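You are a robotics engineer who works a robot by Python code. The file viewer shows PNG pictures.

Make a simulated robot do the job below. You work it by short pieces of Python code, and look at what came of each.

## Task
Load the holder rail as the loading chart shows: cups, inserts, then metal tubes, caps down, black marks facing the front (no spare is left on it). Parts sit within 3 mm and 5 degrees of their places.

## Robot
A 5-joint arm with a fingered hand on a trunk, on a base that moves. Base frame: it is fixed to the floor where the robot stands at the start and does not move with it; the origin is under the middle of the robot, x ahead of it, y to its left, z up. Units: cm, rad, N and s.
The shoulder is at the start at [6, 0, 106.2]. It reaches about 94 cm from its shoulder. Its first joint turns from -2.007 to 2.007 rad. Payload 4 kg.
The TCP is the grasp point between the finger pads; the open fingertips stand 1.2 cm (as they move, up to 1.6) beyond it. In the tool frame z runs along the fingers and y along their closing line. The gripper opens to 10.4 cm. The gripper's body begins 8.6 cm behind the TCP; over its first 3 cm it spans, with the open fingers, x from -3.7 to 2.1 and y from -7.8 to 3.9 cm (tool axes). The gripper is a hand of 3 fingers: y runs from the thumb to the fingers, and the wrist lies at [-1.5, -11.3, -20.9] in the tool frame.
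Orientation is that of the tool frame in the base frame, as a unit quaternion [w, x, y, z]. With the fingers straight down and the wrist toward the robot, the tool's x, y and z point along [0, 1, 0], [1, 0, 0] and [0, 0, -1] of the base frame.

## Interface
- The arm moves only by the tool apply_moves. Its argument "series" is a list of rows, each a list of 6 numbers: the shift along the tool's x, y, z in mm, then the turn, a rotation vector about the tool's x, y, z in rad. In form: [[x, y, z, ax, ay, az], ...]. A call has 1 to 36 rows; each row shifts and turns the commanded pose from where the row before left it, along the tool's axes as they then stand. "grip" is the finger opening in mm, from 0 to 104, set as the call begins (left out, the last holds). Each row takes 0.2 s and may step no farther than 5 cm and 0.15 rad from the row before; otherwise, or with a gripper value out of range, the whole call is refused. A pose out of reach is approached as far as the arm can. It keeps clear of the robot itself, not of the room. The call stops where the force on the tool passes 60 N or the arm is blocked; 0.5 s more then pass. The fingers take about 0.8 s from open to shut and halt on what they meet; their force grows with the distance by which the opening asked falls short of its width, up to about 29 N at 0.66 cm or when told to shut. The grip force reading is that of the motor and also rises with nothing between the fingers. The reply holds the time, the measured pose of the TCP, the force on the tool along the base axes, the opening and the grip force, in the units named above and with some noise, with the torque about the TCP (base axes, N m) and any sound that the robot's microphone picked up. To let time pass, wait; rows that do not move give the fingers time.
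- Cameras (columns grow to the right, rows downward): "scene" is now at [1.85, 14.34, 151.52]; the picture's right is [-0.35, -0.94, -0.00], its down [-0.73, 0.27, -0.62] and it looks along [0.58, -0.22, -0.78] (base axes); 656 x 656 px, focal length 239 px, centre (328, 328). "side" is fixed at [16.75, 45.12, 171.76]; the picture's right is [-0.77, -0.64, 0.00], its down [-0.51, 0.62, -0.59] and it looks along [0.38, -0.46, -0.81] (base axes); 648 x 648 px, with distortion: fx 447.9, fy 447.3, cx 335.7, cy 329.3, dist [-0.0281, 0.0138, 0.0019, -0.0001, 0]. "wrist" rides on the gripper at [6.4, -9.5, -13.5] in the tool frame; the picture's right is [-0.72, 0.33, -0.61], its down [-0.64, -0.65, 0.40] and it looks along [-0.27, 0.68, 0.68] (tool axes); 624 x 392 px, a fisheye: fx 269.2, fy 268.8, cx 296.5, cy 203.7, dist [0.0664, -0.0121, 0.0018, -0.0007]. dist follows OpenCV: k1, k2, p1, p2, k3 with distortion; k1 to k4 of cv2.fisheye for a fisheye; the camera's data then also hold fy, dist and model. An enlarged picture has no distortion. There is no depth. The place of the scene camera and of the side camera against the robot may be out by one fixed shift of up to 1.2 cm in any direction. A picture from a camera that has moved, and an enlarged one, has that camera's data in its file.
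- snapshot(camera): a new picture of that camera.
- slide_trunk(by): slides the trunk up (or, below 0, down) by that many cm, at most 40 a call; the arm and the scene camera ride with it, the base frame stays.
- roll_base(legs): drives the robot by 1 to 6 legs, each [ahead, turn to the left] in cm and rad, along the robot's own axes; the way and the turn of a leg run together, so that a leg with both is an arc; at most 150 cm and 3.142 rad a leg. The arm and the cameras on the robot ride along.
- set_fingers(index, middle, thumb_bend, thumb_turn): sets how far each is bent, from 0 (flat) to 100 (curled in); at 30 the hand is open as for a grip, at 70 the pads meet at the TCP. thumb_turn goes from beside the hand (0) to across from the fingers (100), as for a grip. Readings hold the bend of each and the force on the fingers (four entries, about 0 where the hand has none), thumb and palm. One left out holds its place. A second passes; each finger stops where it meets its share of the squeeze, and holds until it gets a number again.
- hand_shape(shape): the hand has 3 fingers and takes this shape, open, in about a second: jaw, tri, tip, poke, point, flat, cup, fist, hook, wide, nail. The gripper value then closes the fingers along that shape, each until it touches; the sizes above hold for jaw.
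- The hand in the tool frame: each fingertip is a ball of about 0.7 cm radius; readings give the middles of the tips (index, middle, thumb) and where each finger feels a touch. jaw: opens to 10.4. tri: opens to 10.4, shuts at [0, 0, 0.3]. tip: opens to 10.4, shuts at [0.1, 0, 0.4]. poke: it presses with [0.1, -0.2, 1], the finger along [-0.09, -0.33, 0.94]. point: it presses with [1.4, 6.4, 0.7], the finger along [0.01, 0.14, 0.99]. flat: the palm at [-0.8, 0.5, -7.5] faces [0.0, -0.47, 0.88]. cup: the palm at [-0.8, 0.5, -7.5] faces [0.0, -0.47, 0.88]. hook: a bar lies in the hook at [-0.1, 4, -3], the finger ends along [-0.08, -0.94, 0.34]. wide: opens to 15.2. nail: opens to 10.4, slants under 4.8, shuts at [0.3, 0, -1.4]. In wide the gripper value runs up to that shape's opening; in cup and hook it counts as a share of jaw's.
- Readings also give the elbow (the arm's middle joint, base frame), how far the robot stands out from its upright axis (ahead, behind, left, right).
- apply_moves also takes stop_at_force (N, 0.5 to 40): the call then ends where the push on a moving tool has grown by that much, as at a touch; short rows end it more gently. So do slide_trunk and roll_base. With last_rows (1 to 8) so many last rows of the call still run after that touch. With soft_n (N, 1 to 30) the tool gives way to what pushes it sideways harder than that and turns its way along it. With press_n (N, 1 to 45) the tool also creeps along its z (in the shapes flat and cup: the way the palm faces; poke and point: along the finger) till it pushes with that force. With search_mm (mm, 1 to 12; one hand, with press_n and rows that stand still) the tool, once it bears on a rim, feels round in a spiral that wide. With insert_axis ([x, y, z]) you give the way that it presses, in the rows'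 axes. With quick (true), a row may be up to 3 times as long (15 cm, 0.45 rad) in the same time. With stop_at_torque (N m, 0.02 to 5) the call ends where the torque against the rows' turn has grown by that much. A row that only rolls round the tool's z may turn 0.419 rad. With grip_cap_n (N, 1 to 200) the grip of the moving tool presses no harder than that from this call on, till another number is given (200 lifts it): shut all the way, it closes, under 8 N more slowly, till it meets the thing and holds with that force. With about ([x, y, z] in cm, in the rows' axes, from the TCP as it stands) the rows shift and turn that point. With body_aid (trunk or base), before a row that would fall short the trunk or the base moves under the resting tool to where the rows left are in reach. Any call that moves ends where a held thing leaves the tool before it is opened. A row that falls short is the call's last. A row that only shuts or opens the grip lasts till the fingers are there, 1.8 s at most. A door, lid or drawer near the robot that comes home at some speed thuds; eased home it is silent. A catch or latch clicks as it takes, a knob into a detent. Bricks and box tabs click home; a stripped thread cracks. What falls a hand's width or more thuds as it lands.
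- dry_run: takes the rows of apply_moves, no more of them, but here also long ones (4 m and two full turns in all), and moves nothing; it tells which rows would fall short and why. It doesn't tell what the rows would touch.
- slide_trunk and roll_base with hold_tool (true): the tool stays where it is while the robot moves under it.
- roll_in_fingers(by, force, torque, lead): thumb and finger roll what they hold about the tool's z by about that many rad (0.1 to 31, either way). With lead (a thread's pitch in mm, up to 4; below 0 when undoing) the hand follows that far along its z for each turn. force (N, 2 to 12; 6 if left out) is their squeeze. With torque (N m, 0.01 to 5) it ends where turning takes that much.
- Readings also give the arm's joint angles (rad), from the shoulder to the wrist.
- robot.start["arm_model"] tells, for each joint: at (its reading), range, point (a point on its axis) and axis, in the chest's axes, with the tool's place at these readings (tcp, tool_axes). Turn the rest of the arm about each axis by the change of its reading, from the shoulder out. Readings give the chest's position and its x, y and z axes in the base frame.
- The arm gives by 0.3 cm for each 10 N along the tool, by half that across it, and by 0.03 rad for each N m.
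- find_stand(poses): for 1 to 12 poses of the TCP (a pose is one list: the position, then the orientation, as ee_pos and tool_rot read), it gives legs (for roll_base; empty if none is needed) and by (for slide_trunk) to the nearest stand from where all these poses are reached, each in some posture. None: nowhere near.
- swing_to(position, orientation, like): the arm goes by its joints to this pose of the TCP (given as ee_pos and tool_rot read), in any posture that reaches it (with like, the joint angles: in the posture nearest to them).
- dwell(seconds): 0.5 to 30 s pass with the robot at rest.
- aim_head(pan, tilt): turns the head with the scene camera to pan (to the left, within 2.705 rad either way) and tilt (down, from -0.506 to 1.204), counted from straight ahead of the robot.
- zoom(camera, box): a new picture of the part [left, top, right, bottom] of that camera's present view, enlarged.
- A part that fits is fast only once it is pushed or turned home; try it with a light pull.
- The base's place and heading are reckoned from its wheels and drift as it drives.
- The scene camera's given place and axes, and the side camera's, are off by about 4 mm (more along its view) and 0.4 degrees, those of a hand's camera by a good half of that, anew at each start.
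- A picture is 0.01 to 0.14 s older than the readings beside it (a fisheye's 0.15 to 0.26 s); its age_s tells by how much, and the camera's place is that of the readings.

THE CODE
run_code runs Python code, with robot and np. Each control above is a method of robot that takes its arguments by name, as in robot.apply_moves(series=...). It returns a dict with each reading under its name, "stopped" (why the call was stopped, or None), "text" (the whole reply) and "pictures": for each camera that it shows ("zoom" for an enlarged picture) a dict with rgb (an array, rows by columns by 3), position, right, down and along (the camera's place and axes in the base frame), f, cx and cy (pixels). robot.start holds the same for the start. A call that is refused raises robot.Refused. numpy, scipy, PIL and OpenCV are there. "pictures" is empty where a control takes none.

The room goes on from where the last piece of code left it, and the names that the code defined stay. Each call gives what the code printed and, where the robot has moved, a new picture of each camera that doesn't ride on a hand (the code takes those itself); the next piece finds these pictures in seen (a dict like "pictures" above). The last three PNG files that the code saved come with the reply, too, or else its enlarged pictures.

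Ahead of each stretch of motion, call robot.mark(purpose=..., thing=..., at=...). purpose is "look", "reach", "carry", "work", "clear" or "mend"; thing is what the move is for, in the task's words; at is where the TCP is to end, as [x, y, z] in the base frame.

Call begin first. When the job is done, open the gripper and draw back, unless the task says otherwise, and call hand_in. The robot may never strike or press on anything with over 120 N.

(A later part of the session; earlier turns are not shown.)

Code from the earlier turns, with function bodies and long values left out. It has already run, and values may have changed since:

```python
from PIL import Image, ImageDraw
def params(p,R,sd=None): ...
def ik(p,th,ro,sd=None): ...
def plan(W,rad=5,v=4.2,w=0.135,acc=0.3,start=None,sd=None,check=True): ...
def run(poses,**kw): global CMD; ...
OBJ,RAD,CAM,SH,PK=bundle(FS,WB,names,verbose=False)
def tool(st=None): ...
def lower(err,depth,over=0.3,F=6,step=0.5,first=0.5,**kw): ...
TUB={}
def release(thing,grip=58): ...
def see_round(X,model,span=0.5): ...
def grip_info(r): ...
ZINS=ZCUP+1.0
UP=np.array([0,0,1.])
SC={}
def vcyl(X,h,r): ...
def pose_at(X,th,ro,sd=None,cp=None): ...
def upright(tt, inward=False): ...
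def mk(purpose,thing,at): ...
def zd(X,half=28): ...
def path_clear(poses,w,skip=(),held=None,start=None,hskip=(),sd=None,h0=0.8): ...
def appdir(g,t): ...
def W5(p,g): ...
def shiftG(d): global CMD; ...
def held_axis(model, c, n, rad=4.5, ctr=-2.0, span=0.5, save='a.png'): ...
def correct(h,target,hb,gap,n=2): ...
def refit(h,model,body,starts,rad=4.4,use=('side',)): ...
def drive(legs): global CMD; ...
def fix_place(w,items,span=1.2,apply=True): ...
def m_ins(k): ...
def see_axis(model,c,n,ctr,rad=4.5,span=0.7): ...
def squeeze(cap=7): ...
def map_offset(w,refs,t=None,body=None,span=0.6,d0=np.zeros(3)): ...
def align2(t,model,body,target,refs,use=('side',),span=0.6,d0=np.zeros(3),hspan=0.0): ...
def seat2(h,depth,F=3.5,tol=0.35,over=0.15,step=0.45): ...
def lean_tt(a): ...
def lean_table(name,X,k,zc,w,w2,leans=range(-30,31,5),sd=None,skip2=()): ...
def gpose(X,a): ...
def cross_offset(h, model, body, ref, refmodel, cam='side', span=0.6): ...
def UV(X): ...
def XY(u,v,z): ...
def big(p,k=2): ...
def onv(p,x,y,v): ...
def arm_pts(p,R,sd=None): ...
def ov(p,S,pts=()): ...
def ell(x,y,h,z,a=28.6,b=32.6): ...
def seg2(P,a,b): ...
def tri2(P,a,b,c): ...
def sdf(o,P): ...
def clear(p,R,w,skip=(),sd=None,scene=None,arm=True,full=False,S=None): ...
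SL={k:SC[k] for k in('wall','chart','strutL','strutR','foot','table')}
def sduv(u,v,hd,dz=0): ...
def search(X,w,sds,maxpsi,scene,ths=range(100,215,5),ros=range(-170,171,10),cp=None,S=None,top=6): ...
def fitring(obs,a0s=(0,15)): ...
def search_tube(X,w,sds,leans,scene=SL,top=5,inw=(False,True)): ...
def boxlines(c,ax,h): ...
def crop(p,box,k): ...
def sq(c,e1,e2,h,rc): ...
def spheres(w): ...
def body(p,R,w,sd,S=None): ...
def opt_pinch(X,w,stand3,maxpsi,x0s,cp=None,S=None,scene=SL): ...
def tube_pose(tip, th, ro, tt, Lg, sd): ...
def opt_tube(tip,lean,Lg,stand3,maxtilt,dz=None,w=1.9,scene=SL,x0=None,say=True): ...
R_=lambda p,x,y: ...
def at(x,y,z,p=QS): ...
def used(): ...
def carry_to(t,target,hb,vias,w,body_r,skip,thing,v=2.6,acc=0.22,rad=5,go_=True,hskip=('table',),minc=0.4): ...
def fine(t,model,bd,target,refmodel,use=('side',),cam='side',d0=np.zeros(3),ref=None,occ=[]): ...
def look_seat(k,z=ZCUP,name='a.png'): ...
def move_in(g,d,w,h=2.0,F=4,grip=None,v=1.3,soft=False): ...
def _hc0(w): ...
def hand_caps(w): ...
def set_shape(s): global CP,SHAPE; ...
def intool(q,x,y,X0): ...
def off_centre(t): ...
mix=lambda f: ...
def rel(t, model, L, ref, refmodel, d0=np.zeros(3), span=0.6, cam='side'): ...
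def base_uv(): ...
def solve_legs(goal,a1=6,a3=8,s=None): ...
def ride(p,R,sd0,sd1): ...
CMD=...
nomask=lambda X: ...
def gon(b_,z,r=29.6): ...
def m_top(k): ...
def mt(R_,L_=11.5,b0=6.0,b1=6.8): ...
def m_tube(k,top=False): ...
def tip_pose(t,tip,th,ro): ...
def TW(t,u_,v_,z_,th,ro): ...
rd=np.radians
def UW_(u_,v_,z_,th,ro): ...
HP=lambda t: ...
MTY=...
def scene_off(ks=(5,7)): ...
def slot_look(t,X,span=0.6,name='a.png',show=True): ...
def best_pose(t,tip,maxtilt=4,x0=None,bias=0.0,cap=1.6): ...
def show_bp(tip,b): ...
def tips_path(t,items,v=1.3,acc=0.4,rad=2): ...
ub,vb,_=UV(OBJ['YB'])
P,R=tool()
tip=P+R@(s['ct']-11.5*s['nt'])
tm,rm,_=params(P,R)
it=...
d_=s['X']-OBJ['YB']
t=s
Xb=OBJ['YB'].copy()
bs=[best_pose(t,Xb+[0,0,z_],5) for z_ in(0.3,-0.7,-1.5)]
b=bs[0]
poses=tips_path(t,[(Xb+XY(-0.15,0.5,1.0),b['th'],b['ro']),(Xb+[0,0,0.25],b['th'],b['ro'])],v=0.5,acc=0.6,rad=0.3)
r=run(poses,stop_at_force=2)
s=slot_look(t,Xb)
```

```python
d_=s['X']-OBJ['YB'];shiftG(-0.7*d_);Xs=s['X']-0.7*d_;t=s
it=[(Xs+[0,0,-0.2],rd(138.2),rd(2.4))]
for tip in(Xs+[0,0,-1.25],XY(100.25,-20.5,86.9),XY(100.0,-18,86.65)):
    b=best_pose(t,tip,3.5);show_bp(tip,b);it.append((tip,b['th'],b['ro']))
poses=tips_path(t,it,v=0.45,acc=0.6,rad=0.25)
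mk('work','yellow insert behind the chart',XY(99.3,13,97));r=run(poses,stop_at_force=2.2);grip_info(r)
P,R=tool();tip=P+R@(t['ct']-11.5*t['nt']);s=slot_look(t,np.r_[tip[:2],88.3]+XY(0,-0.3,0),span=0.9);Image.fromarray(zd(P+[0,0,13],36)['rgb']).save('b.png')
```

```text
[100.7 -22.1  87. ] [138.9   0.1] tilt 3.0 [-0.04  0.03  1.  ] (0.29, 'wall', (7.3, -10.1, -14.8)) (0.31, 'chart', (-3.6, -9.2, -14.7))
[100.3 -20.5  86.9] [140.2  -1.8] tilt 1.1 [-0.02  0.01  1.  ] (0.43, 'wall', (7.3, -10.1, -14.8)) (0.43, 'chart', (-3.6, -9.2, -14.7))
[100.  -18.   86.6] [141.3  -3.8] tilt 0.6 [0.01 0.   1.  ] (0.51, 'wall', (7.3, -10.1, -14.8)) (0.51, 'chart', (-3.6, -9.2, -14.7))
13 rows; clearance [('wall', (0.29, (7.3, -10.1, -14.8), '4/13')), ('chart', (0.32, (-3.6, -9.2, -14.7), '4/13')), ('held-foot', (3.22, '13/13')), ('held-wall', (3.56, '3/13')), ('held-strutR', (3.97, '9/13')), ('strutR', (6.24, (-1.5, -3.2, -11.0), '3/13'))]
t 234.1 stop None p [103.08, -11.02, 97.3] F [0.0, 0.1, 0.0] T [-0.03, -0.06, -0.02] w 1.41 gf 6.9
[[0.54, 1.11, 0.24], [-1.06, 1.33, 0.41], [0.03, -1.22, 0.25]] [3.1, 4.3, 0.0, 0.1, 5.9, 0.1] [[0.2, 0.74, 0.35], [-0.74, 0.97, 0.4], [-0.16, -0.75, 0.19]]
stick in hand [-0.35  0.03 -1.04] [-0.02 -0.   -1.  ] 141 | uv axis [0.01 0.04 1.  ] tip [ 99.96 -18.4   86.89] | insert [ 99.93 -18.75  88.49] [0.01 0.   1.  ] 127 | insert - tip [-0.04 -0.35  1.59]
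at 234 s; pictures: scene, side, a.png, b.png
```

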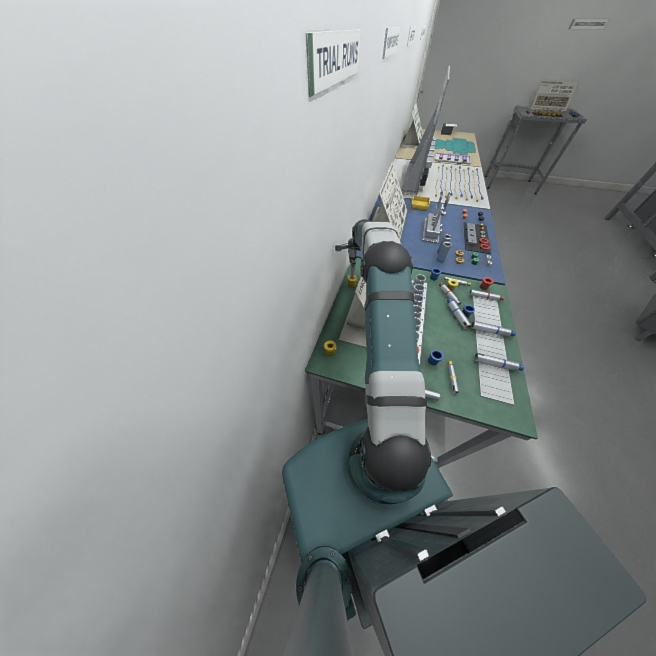

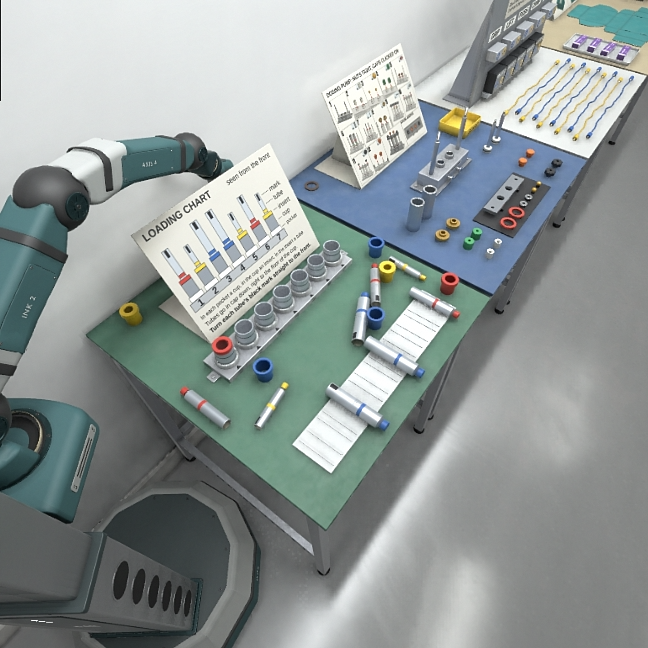

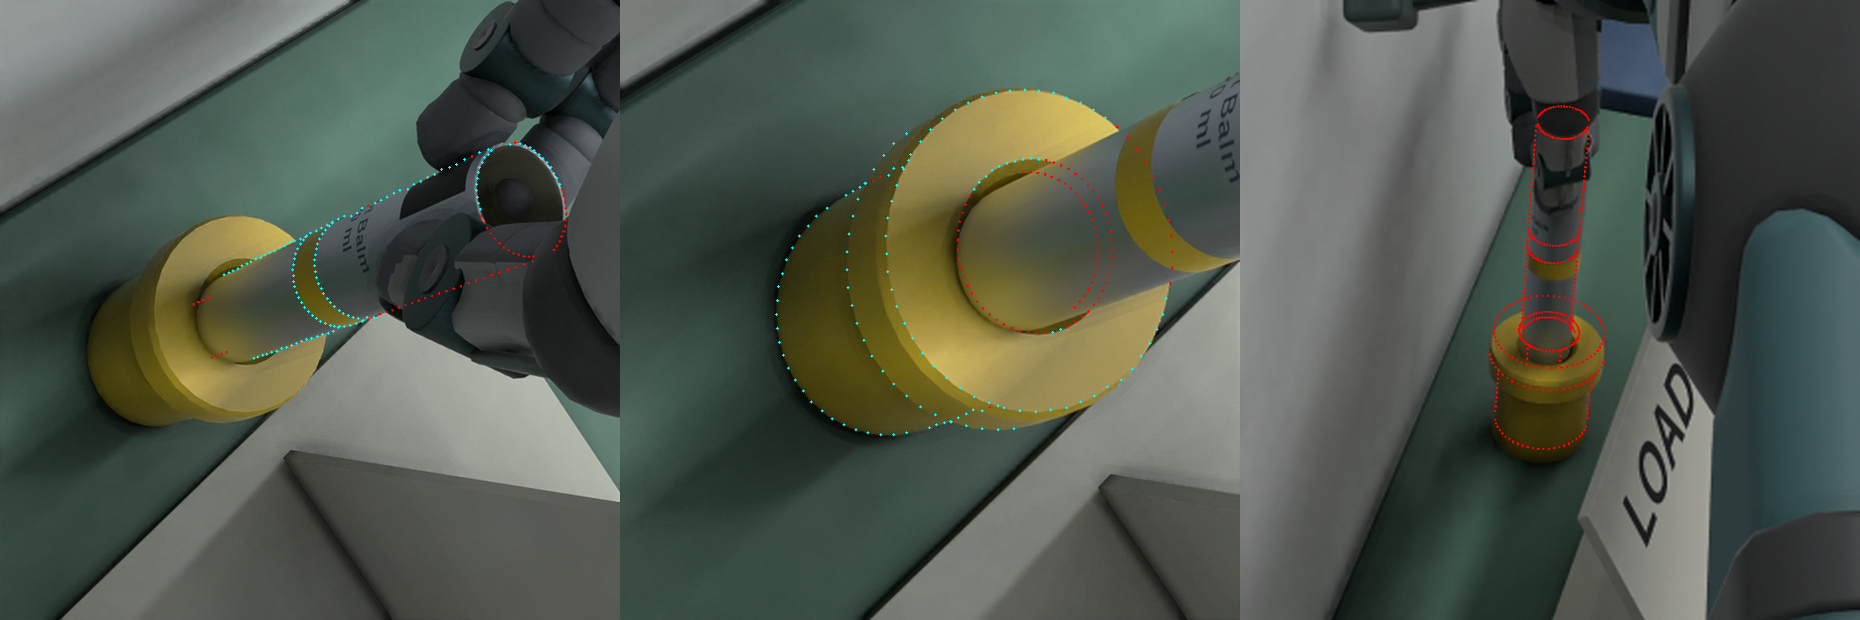

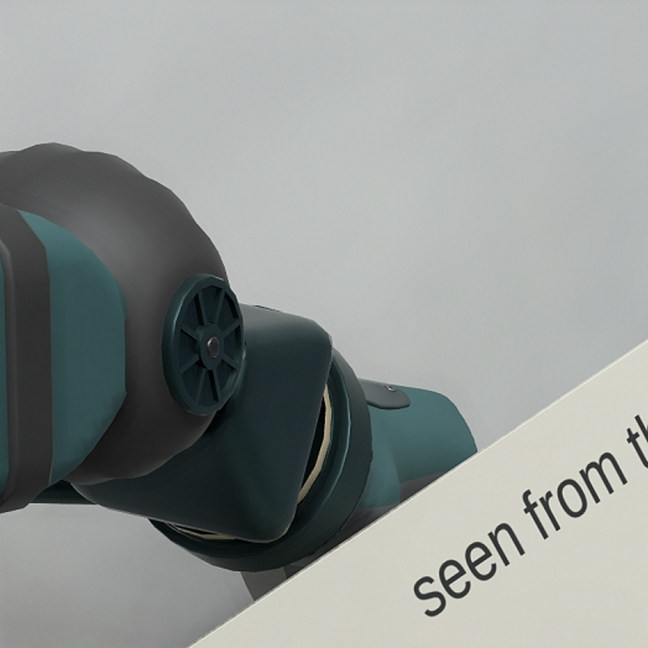

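```python
t=s;it=[]
for u_,v_ in((100.0,-14),(100.1,-9),(100.1,-4),(100.05,0)):
    tip=XY(u_,v_,86.6);b=best_pose(t,tip,3.5);show_bp(tip,b);it.append((tip,b['th'],b['ro']))
poses=tips_path(t,it,v=0.54,acc=0.6,rad=1.5)
r=run(poses,stop_at_force=2.5);grip_info(r)
P,R=tool();tip=P+R@(t['ct']-11.5*t['nt']);s=slot_look(t,np.r_[tip[:2],88.3]+XY(0,-0.3,0),span=0.9)
```

```text
[100.  -14.   86.6] [143.1  -2.4] tilt 0.4 [0.01 0.   1.  ] (0.56, 'wall', (7.3, -10.1, -14.8)) (0.56, 'chart', (-3.6, -9.2, -14.7))
[100.1  -9.   86.6] [143.1  -4.1] tilt 1.4 [0.02 0.01 1.  ] (0.69, 'wall', (7.3, -10.1, -14.8)) (0.69, 'chart', (-3.6, -9.2, -14.7))
[100.1  -4.   86.6] [144.8  -2.9] tilt 1.8 [ 0.02 -0.02  1.  ] (0.8, 'wall', (1.4, 3.1, -7.9)) (0.8, 'chart', (-3.6, -9.2, -14.7))
[100.   -0.   86.6] [146.4  -1.5] tilt 3.2 [ 0.02 -0.05  1.  ] (0.89, 'wall', (1.4, 3.1, -7.9)) (0.89, 'chart', (-3.6, -9.2, -14.7))
34 rows; clearance [('wall', (0.57, (7.3, -10.1, -14.8), '1/34')), ('chart', (0.58, (-3.6, -9.2, -14.7), '1/34')), ('held-foot', (3.16, '9/34')), ('held-wall', (3.84, '19/34')), ('held-strutR', (4.87, '3/34')), ('held-strutL', (5.65, '34/34'))]
t 241.6 stop None p [102.18, 6.57, 97.08] F [0.8, 0.6, -0.1] T [0.01, 0.0, 0.0] w 1.4 gf 6.4
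[[0.51, 1.09, 0.3], [-1.06, 1.33, 0.41], [-0.02, -1.42, 0.23]] [2.8, 4.9, 0.0, 0.0, 5.6, 0.1] [[0.19, 0.84, 0.33], [-0.99, 0.89, 0.39], [-0.09, -0.78, 0.26]]
stick in hand [-0.39  0.01 -1.05] [-0.03 -0.01 -1.  ] 142 | uv axis [ 0.01 -0.05  1.  ] tip [100.09  -0.05  86.68] | insert [100.1   -0.36  88.61] [0.01 0.   1.  ] 126 | insert - tip [ 0.01 -0.3   1.93]
at 242 s; pictures: scene, side, a.png
```

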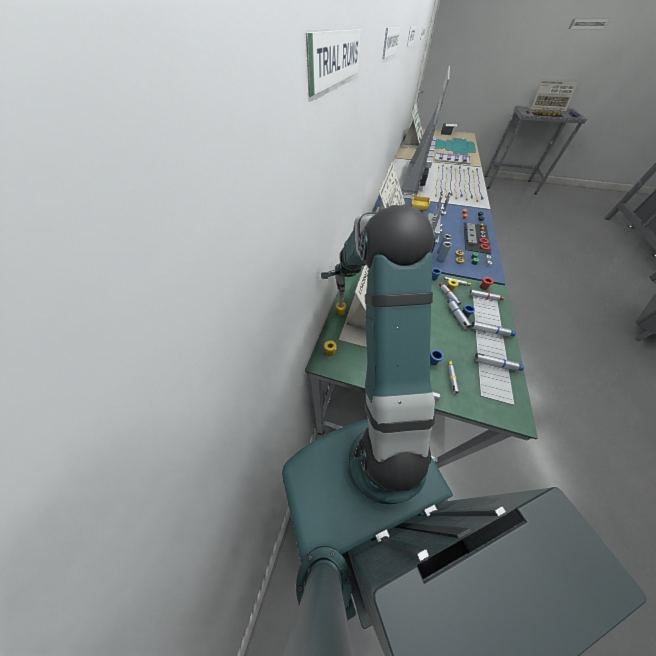

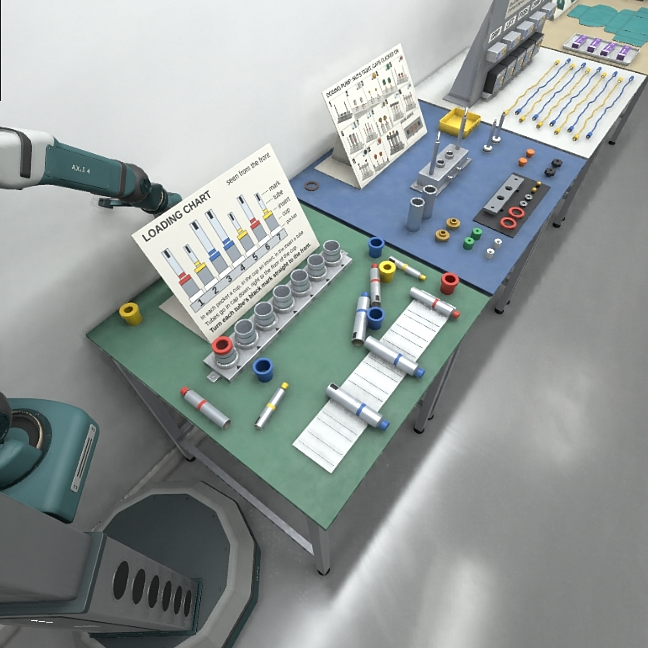

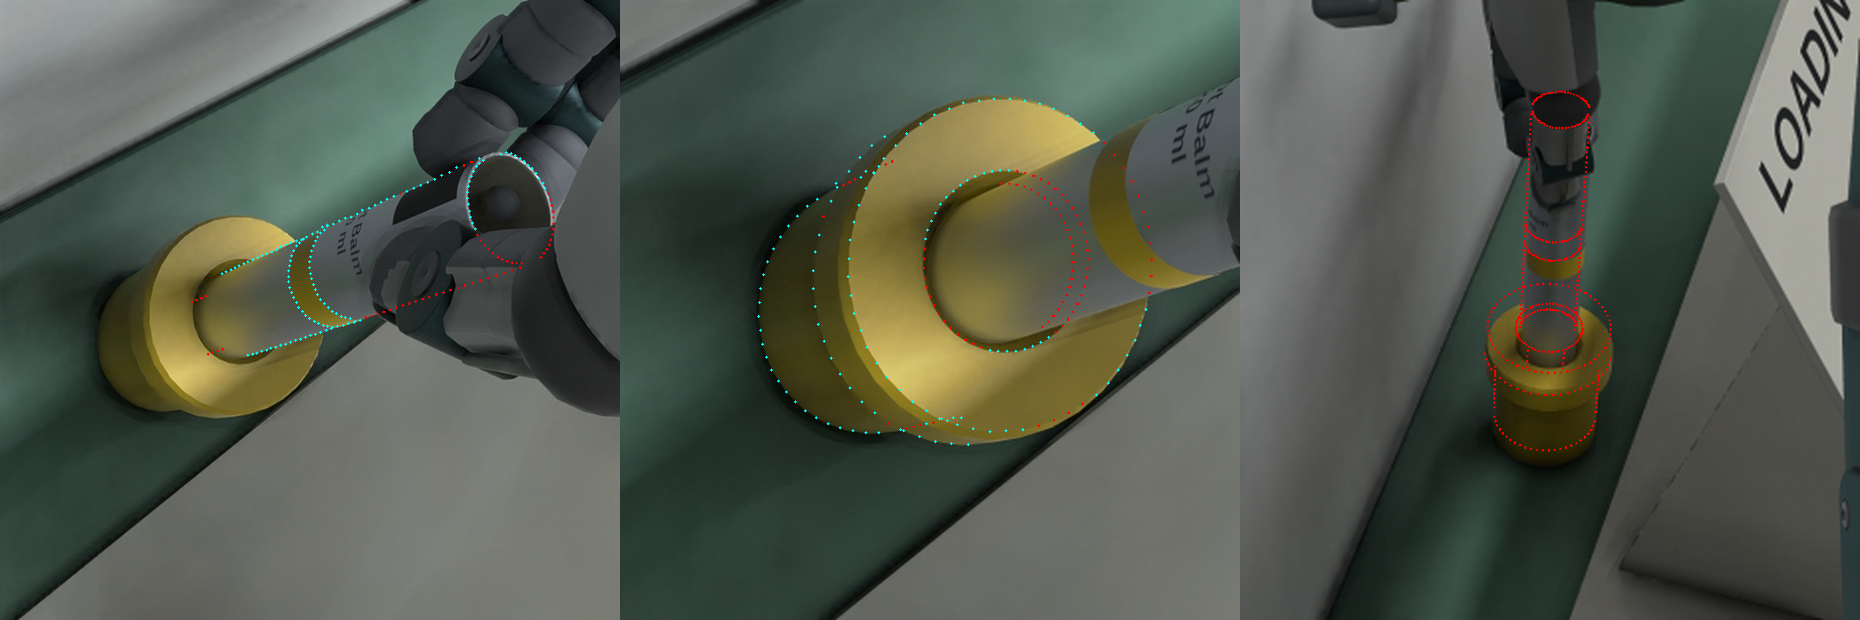

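```python
t=s;it=[]
for u_,v_ in((100.0,4),(100.0,7),(99.95,9.5),(99.55,12.7)):
    tip=XY(u_,v_,86.7);b=best_pose(t,tip,3.5);show_bp(tip,b);it.append((tip,b['th'],b['ro']))
poses=tips_path(t,it,v=0.54,acc=0.6,rad=1.2)
r=run(poses,stop_at_force=2.5);grip_info(r)
P,R=tool();tip=P+R@(t['ct']-11.5*t['nt']);s=slot_look(t,np.r_[tip[:2],88.3]+XY(0,-0.3,0),span=0.9)
```

```text
[100.    4.   86.7] [146.8  -1.7] tilt 3.3 [ 0.01 -0.06  1.  ] (0.88, 'wall', (1.4, 3.1, -7.9)) (0.88, 'chart', (-3.6, -7.1, -13.7))
[100.    7.   86.7] [146.9  -1.6] tilt 3.4 [ 0.01 -0.06  1.  ] (0.81, 'wall', (1.4, 3.1, -7.9)) (0.81, 'chart', (-3.6, -7.1, -13.7))
[99.9  9.5 86.7] [140.6  -5.6] tilt 3.4 [0.   0.06 1.  ] (0.91, 'wall', (1.4, 3.1, -7.9)) (0.91, 'chart', (-3.8, -6.3, -14.3))
[99.5 12.7 86.7] [143.3  -1.9] tilt 0.6 [-0.01 -0.    1.  ] (1.6, 'wall', (1.4, 3.1, -7.9)) (1.76, 'chart', (-1.5, -4.5, -12.0))
26 rows; clearance [('chart', (0.25, (-3.6, -7.1, -13.7), '18/26')), ('wall', (0.83, (1.4, 3.1, -7.9), '13/26')), ('held-foot', (2.96, '26/26')), ('held-strutL', (3.7, '9/26')), ('held-wall', (4.01, '3/26')), ('strutL', (6.21, (-1.5, -3.2, -11.0), '8/26'))]
t 247.6 stop None p [100.55, 19.68, 97.14] F [0.5, 0.2, 0.5] T [0.01, -0.01, 0.0] w 1.28 gf 6.5
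[[0.56, 1.15, 0.39], [-1.17, 1.2, 0.28], [-0.02, -1.42, 0.3]] [2.3, 4.8, 0.0, 0.1, 5.6, 0.1] [[0.2, 0.81, 0.34], [-0.86, 0.8, 0.42], [-0.15, -0.82, 0.31]]
stick in hand [-0.28 -0.04 -1.03] [ 0.05 -0.03 -1.  ] 139 | uv axis [0.05 0.05 1.  ] tip [99.   12.22 86.67] | insert [99.08 12.12 88.54] [0.01 0.   1.  ] 130 | insert - tip [ 0.08 -0.11  1.86]
at 248 s; pictures: scene, side, a.png
```

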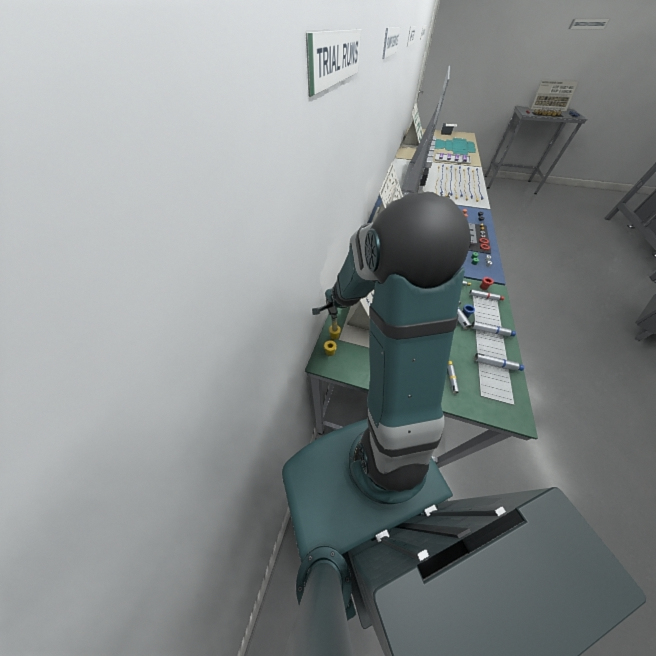

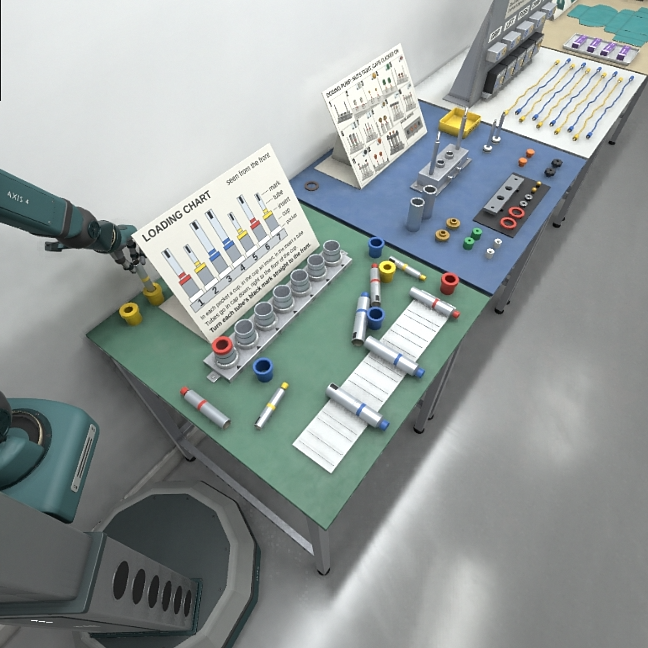

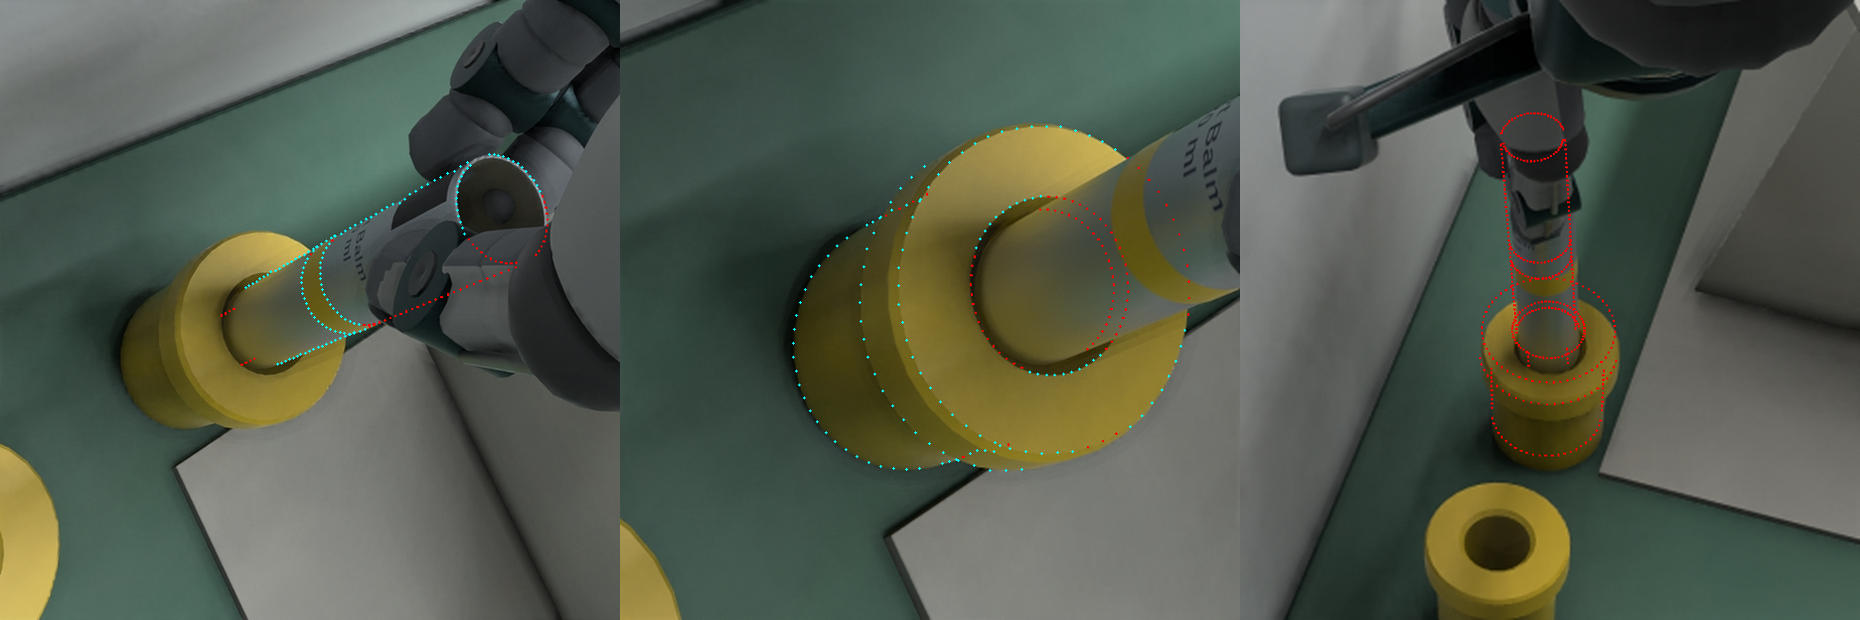

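```python
OBJ['YB']=np.r_[s['X'][:2],88.3];SC['YB']=vcyl(OBJ['YB'],4.4,2.2)
print([(a,clear(*pose_at(OBJ['YB']-[0,0,0.5],*upright(lean_tt(a))),5.6,scene=SL)[:2]) for a in(-10,-5,0,5)])
t=dict(s);t['nt']=np.array([0.0,0.01,-1.0]);t['ct']=np.array([-0.33,0.05,-1.0]);th,ro=upright(-t['nt']);p0=CMD[0];t0_,r0_,_=params(*CMD)
W_=[[*(p0+XY(0.1,0.15,4.6)),t0_,r0_],UW_(96.5,19.5,103,th+rd(3),ro),UW_(88,21.0,104.5,th+rd(8),ro),UW_(79,19.5,105.5,th+rd(8),ro),UW_(69,16.5,105.5,th+rd(4),ro),[*tip_pose(t,OBJ['IB1']+[0,0,4.0],th,ro)[0],th,ro],[*tip_pose(t,OBJ['IB1']+[0,0,0.8],th,ro)[0],th,ro]]
poses=plan(W_,rad=3.5,v=2.8,acc=0.25);print(max(ik(p,*params(p,R)[:2])[3] for p,R in poses))
c=path_clear(poses,1.4,held=HP(t),hskip=('YB','IB1'))
if c>1.0:
    mk('carry','yellow tube (as a stick)',poses[-1][0]);r=run(poses);grip_info(r)
    t=held_axis(MTY,t['ct'],t['nt'],rad=6.5,ctr=-5.0,span=0.4);h2,h1=rel(t,MTY,11.5,OBJ['IB1'],m_ins('B'))
```

```text
[(-10, (2.28, 'chart')), (-5, (2.2, 'chart')), (0, (1.89, 'wall')), (5, (1.17, 'wall'))]
2.4936516967529507
22 rows; clearance [('wall', (1.45, (1.1, 3.8, -3.3), '2/56')), ('chart', (1.55, (-1.7, 3.3, -6.9), '15/56')), ('held-cup1', (2.51, '46/56')), ('held-YA', (3.45, '6/56')), ('held-table', (4.19, '2/56')), ('held-foot', (4.21, '2/56'))]
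t 252.5 stop None p [62.96, 16.42, 99.74] F [1.0, 0.4, -0.7] T [-0.01, -0.03, 0.01] w 1.14 gf 6.7
[[0.64, 1.21, 0.42], [-1.15, 1.38, 0.33], [-0.04, -1.35, 0.24]] [2.2, 4.9, 0.1, 0.0, 5.7, 0.0] [[0.2, 0.76, 0.43], [-0.89, 0.87, 0.39], [-0.12, -0.85, 0.36]]
axis through [-0.38  0.08  0.38] dir [-0.02  0.02 -1.  ] h -1.32 world [-0.02 -0.    1.  ] 152 200
axis [-0.02 -0.    1.  ] 150 ref [-0.29  0.21  0.28] 162 215 err [-0.36  0.06 -0.65]
crossed offset [-0.17  0.25  0.64] miss 0.12 err [-0.23  0.1  -0.3 ]
at 252 s; pictures: scene, side, a.png, b.png
```

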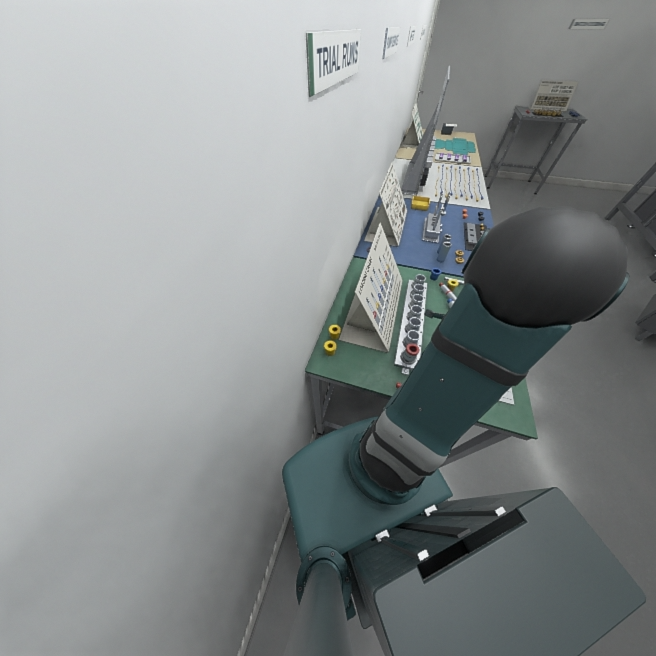

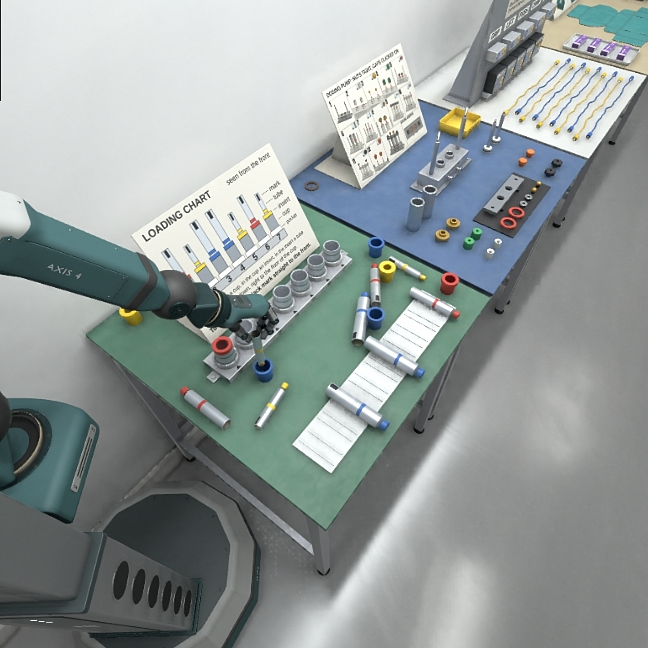

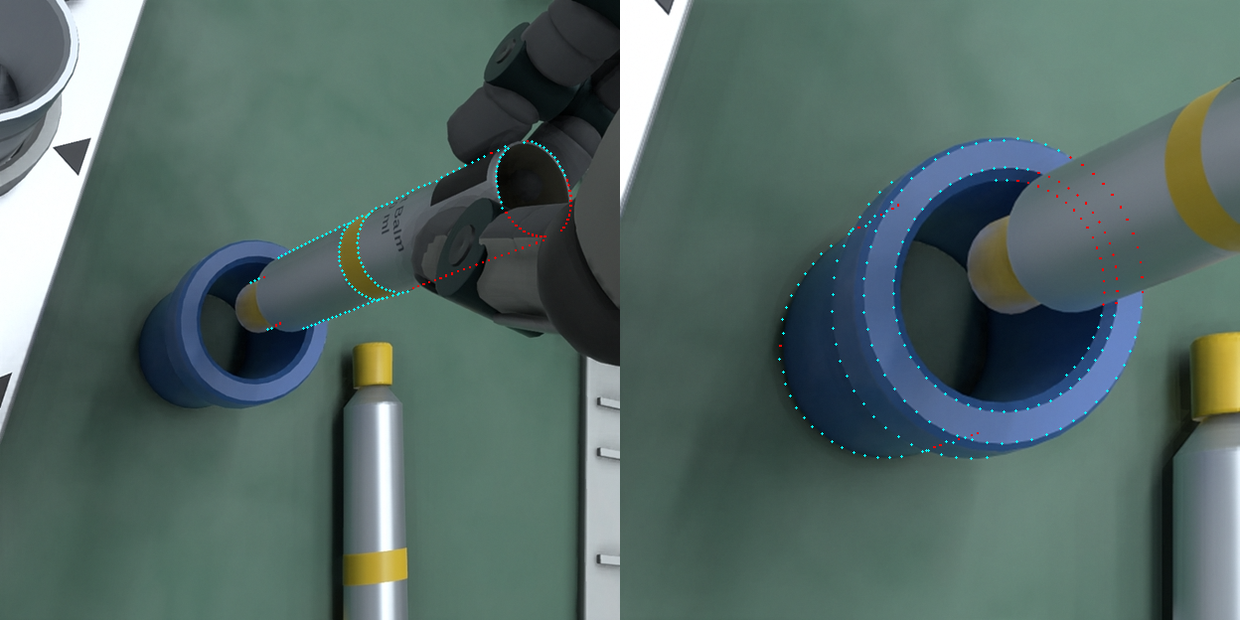

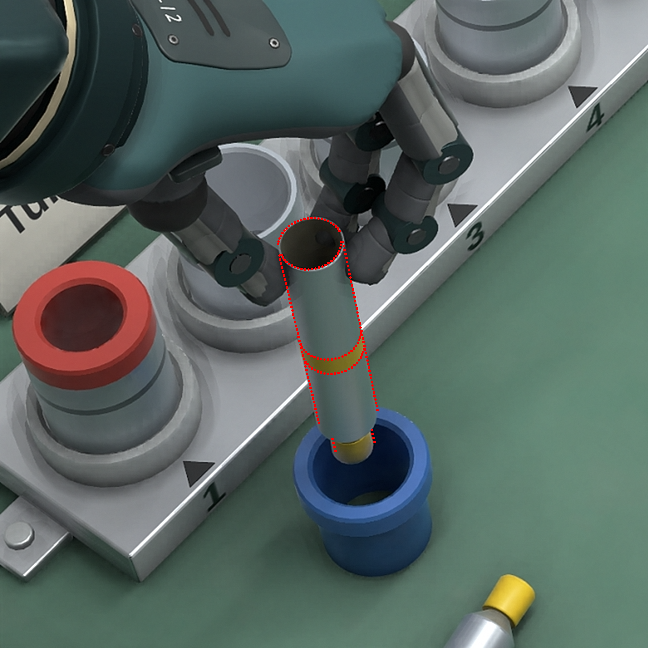

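```python
mk('carry','yellow tube (as a stick)',CMD[0]+[0,0,-5])
r=lower(np.array([-0.25,0.08,-0.5]),4.4,over=0.35,F=1.8,step=0.5,first=0.5);grip_info(r)
h2,h1=rel(h1,MTY,11.5,OBJ['IB1'],m_ins('B'),cam=None)
```

```text
t 255.5 stop stopped in row 11: the force on the tool changed by as much as was asked; the commanded pose now lies on the row's line, as far along as the tool got p [62.66, 16.43, 94.89] F [-0.7, -0.1, 0.9] T [-0.03, 0.02, 0.02] w 1.14 gf 7.5
went down 4.96 of 4.9
[[0.54, 1.1, 0.36], [-1.15, 1.38, 0.33], [-0.04, -1.35, 0.24]] [2.1, 5.0, 0.0, 0.1, 6.1, 0.0] [[0.11, 0.77, 0.44], [-0.87, 0.87, 0.46], [-0.09, -0.81, 0.27]]
axis [-0.02 -0.    1.  ] 147 ref [-0.22  0.19  0.27] 170 215 err [-0.05 -0.06  4.16]
at 256 s; pictures: scene, side, a.png
```

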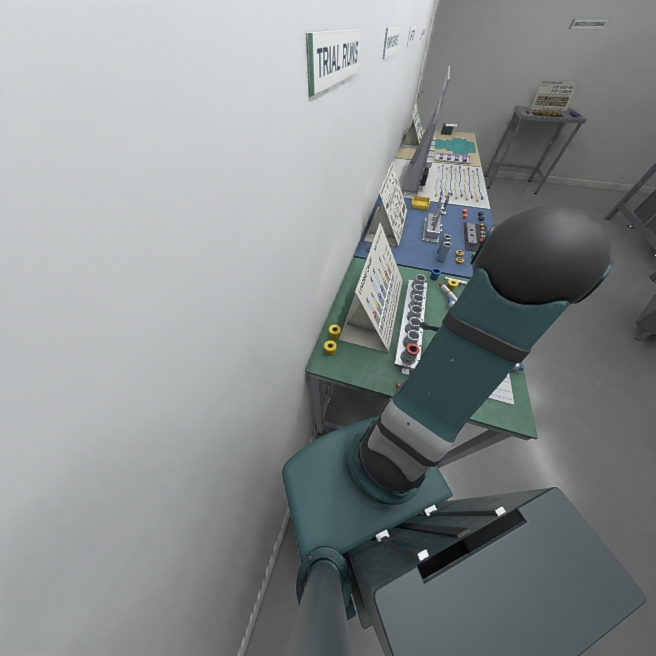

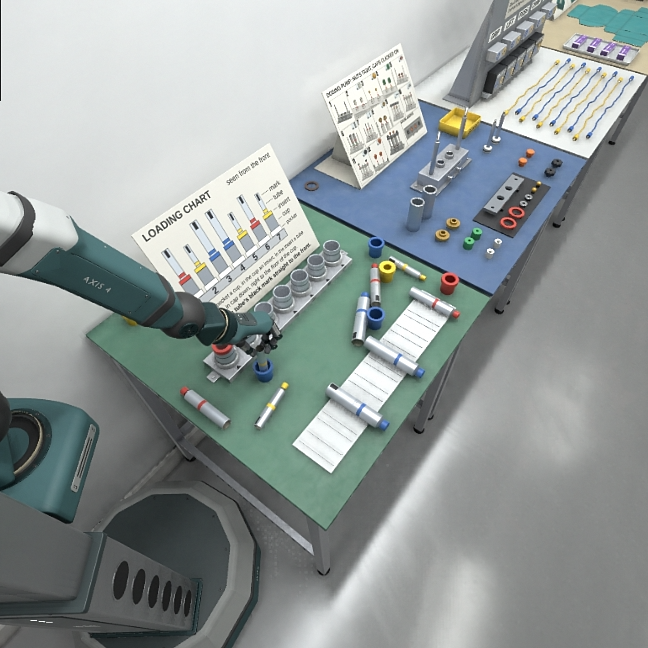

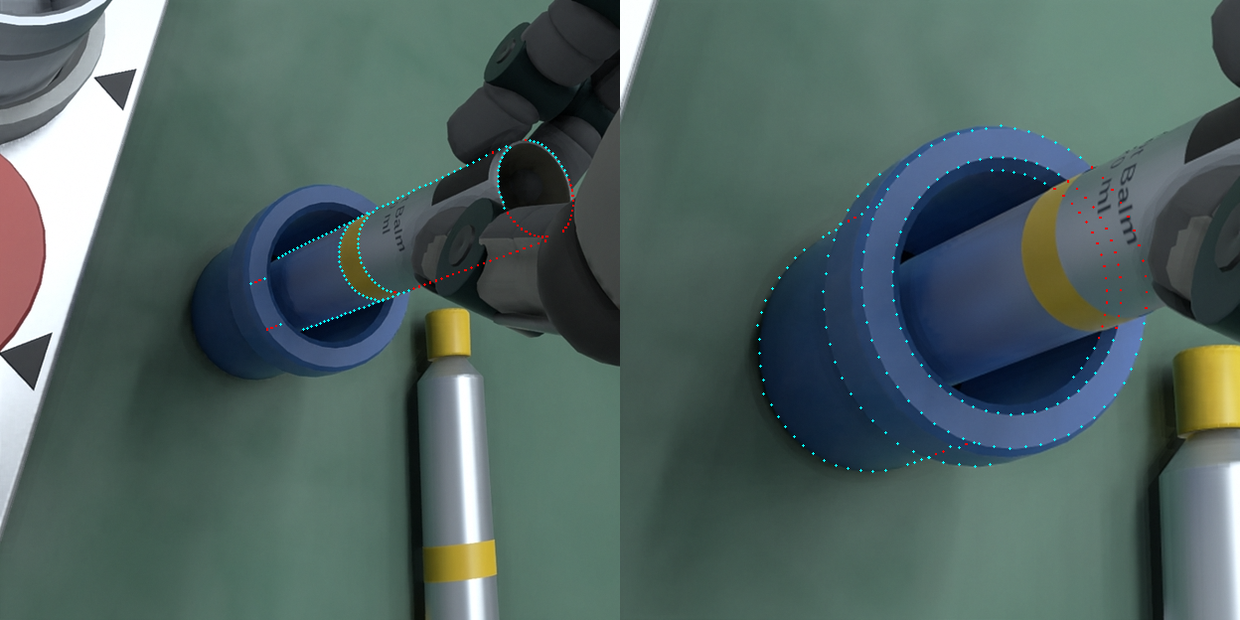

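```python
TY1=OBJ['IB1']+[0.05,0.05,7.12];TUB['Y1']=dict(c=TY1-[0,0,5.75],t=-UP,end=TY1);SC['Y1']=vcyl(TY1,11.5,0.95)
lean_table('YA',OBJ['YA']-[0,0,0.5],7,ZINS-0.5,5.6,5.0,leans=range(-20,11,5))
lean_table('YB',OBJ['YB']-[0,0,0.5],5,ZINS-0.5,5.6,5.0,leans=range(-20,11,5),skip2=('YA',))
```

```text
-20 [139.  31.] pick (0.94, 'YB', (-1.3, 4.4, -1.2)) | place (1.31, 'cup6', (0.0, -3.4, -0.1))
-15 [140.  24.] pick (0.7, 'YB', (-1.3, 4.4, -1.2)) | place (1.09, 'cup6', (0.0, -3.2, 0.3))
-10 [142.  16.] pick (0.6, 'YB', (-1.3, 4.4, -1.2)) | place (0.84, 'cup6', (0.0, -3.2, 0.3))
-5 [143.   8.] pick (0.66, 'YB', (-1.3, 4.4, -1.2)) | place (0.64, 'cup6', (0.0, -3.2, 0.3))
0 [143.   0.] pick (0.91, 'YB', (-1.3, 4.4, -1.2)) | place (0.49, 'cup6', (0.0, -3.2, 0.3))
5 [143.  -8.] pick (1.31, 'YB', (-1.3, 4.4, -1.2)) | place (0.42, 'cup6', (0.0, -3.2, 0.3))
10 [142. -16.] pick (1.07, 'wall', (1.1, 4.8, -3.7)) | place (0.43, 'cup6', (0.0, -3.2, 0.3))
-20 [139.  31.] pick (0.77, 'YA', (0.0, -4.1, -1.4)) | place (0.93, 'cup6', (0.6, 3.2, 0.4))
-15 [140.  24.] pick (0.83, 'YA', (0.0, -4.1, -1.4)) | place (0.75, 'cup6', (0.6, 3.2, 0.4))
-10 [142.  16.] pick (0.9, 'YA', (0.0, -4.1, -1.4)) | place (0.62, 'cup6', (0.6, 3.2, 0.4))
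-5 [143.   8.] pick (1.02, 'YA', (0.0, -4.1, -1.4)) | place (0.57, 'cup6', (0.6, 3.2, 0.4))
0 [143.   0.] pick (1.18, 'YA', (0.0, -4.1, -1.4)) | place (0.5, 'cup4', (0.0, -3.2, 0.3))
5 [143.  -8.] pick (1.17, 'wall', (1.1, 4.8, -3.7)) | place (0.42, 'cup4', (0.0, -3.2, 0.3))
10 [142. -16.] pick (0.57, 'wall', (1.1, 4.8, -3.7)) | place (0.42, 'cup4', (0.0, -3.2, 0.3))
at 256 s; pictures: none, as the robot has not moved
```

```python
release('yellow tube (as a stick)',56)
X=OBJ['YA'];g=gpose(X-[0,0,0.5],-4);p0=CMD[0];t0_,r0_,_=params(*CMD);th,ro=g['th'],g['ro']
W_=[[*(p0+[0,0,3.5]),t0_,r0_],UW_(69,16,99,th+rd(6),0),UW_(79,19.5,97.5,th+rd(13),ro/2),UW_(88,21.0,96,th+rd(12),ro),W5(g['p']+XY(-1.5,0.5,5.5),g),W5(g['p']+[0,0,2.8],g)]
poses=plan(W_,rad=4,v=3.8,acc=0.3);print(max(ik(p,*params(p,R)[:2])[3] for p,R in poses))
c=path_clear(poses,5.6)
if c>1.0:
    mk('reach','yellow insert',g['p']);run(poses);u=see_round(X,m_ins('Y'))
```

```text
t 256.9 stop None p [62.66, 16.42, 94.87] F [0.2, -0.4, 0.0] T [0.05, -0.02, -0.02] w 5.49 gf 0.1
2.540070350099703
14 rows; clearance [('chart', (0.72, (1.1, 4.8, -3.7), '28/44')), ('Y1', (1.51, (-1.1, 3.5, 0.4), '4/44')), ('YA', (1.89, (-1.1, 3.5, 0.4), '44/44')), ('YB', (2.34, (-1.1, 3.5, 0.4), '44/44')), ('wall', (2.93, (1.1, 4.8, -3.7), '44/44')), ('cup1', (4.44, (-1.1, 3.5, 0.4), '18/44'))]
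at 257 s; pictures: scene, side
```

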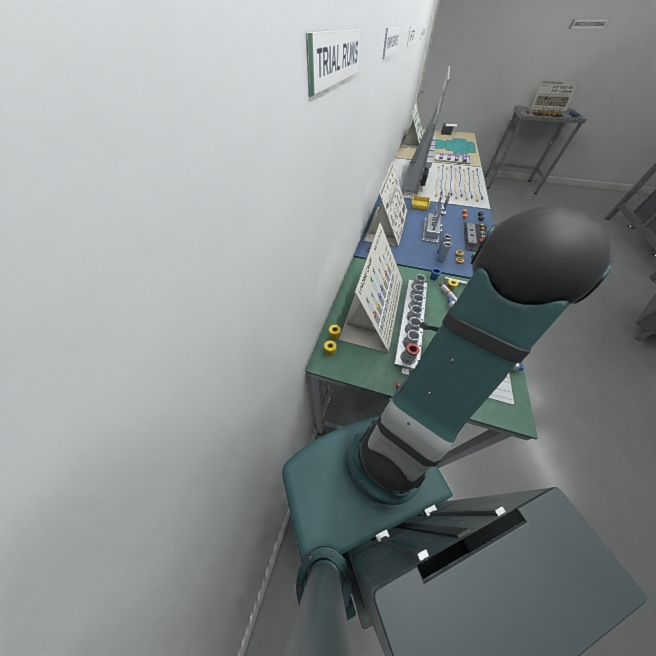

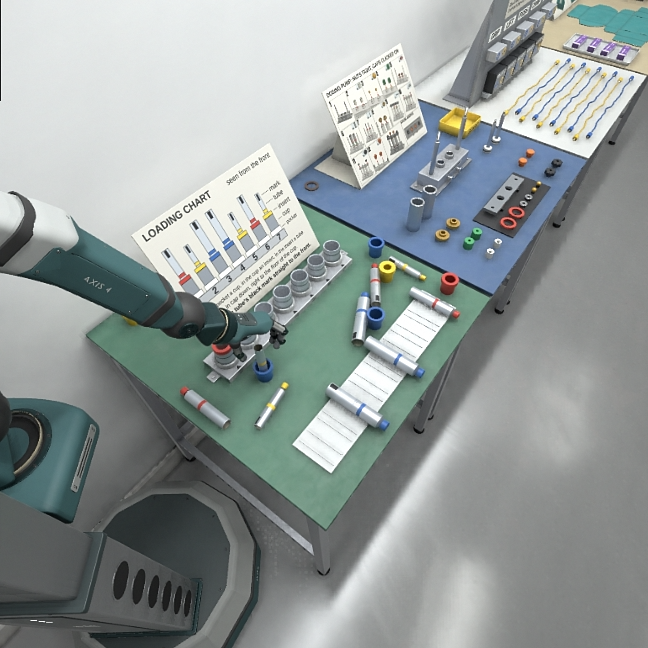

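```python
W_=[[*(p0+[0,0,3.8]),t0_,r0_],UW_(69,17,99,th+rd(8),0),UW_(79,21.5,97.5,th+rd(18),ro/2),UW_(88,23.0,96,th+rd(17),ro),W5(g['p']+XY(-1.5,0.5,5.5),g),W5(g['p']+[0,0,2.8],g)]
poses=plan(W_,rad=4,v=3.6,acc=0.3);print(max(ik(p,*params(p,R)[:2])[3] for p,R in poses))
c=path_clear(poses,5.6)
if c>1.0:
    mk('reach','yellow insert',g['p']);run(poses);u=see_round(X,m_ins('Y'))
```

```text
2.538649136905588
15 rows; clearance [('Y1', (1.58, (-1.1, 3.5, 0.4), '4/48')), ('YA', (1.89, (-1.1, 3.5, 0.4), '48/48')), ('YB', (2.34, (-1.1, 3.5, 0.4), '48/48')), ('chart', (2.35, (-1.5, 4.8, -3.7), '33/48')), ('wall', (2.93, (1.1, 4.8, -3.7), '48/48')), ('cup1', (4.34, (-1.1, 3.5, 0.4), '19/48'))]
t 260.3 stop None p [98.47, 27.06, 91.32] F [1.0, 0.1, 0.2] T [-0.03, 0.02, -0.02] w 5.51 gf 0.2
seen [97.52 24.62 88.14] thought [97.29 24.81 88.3 ] 169 215
at 260 s; pictures: scene, side, a.png
```

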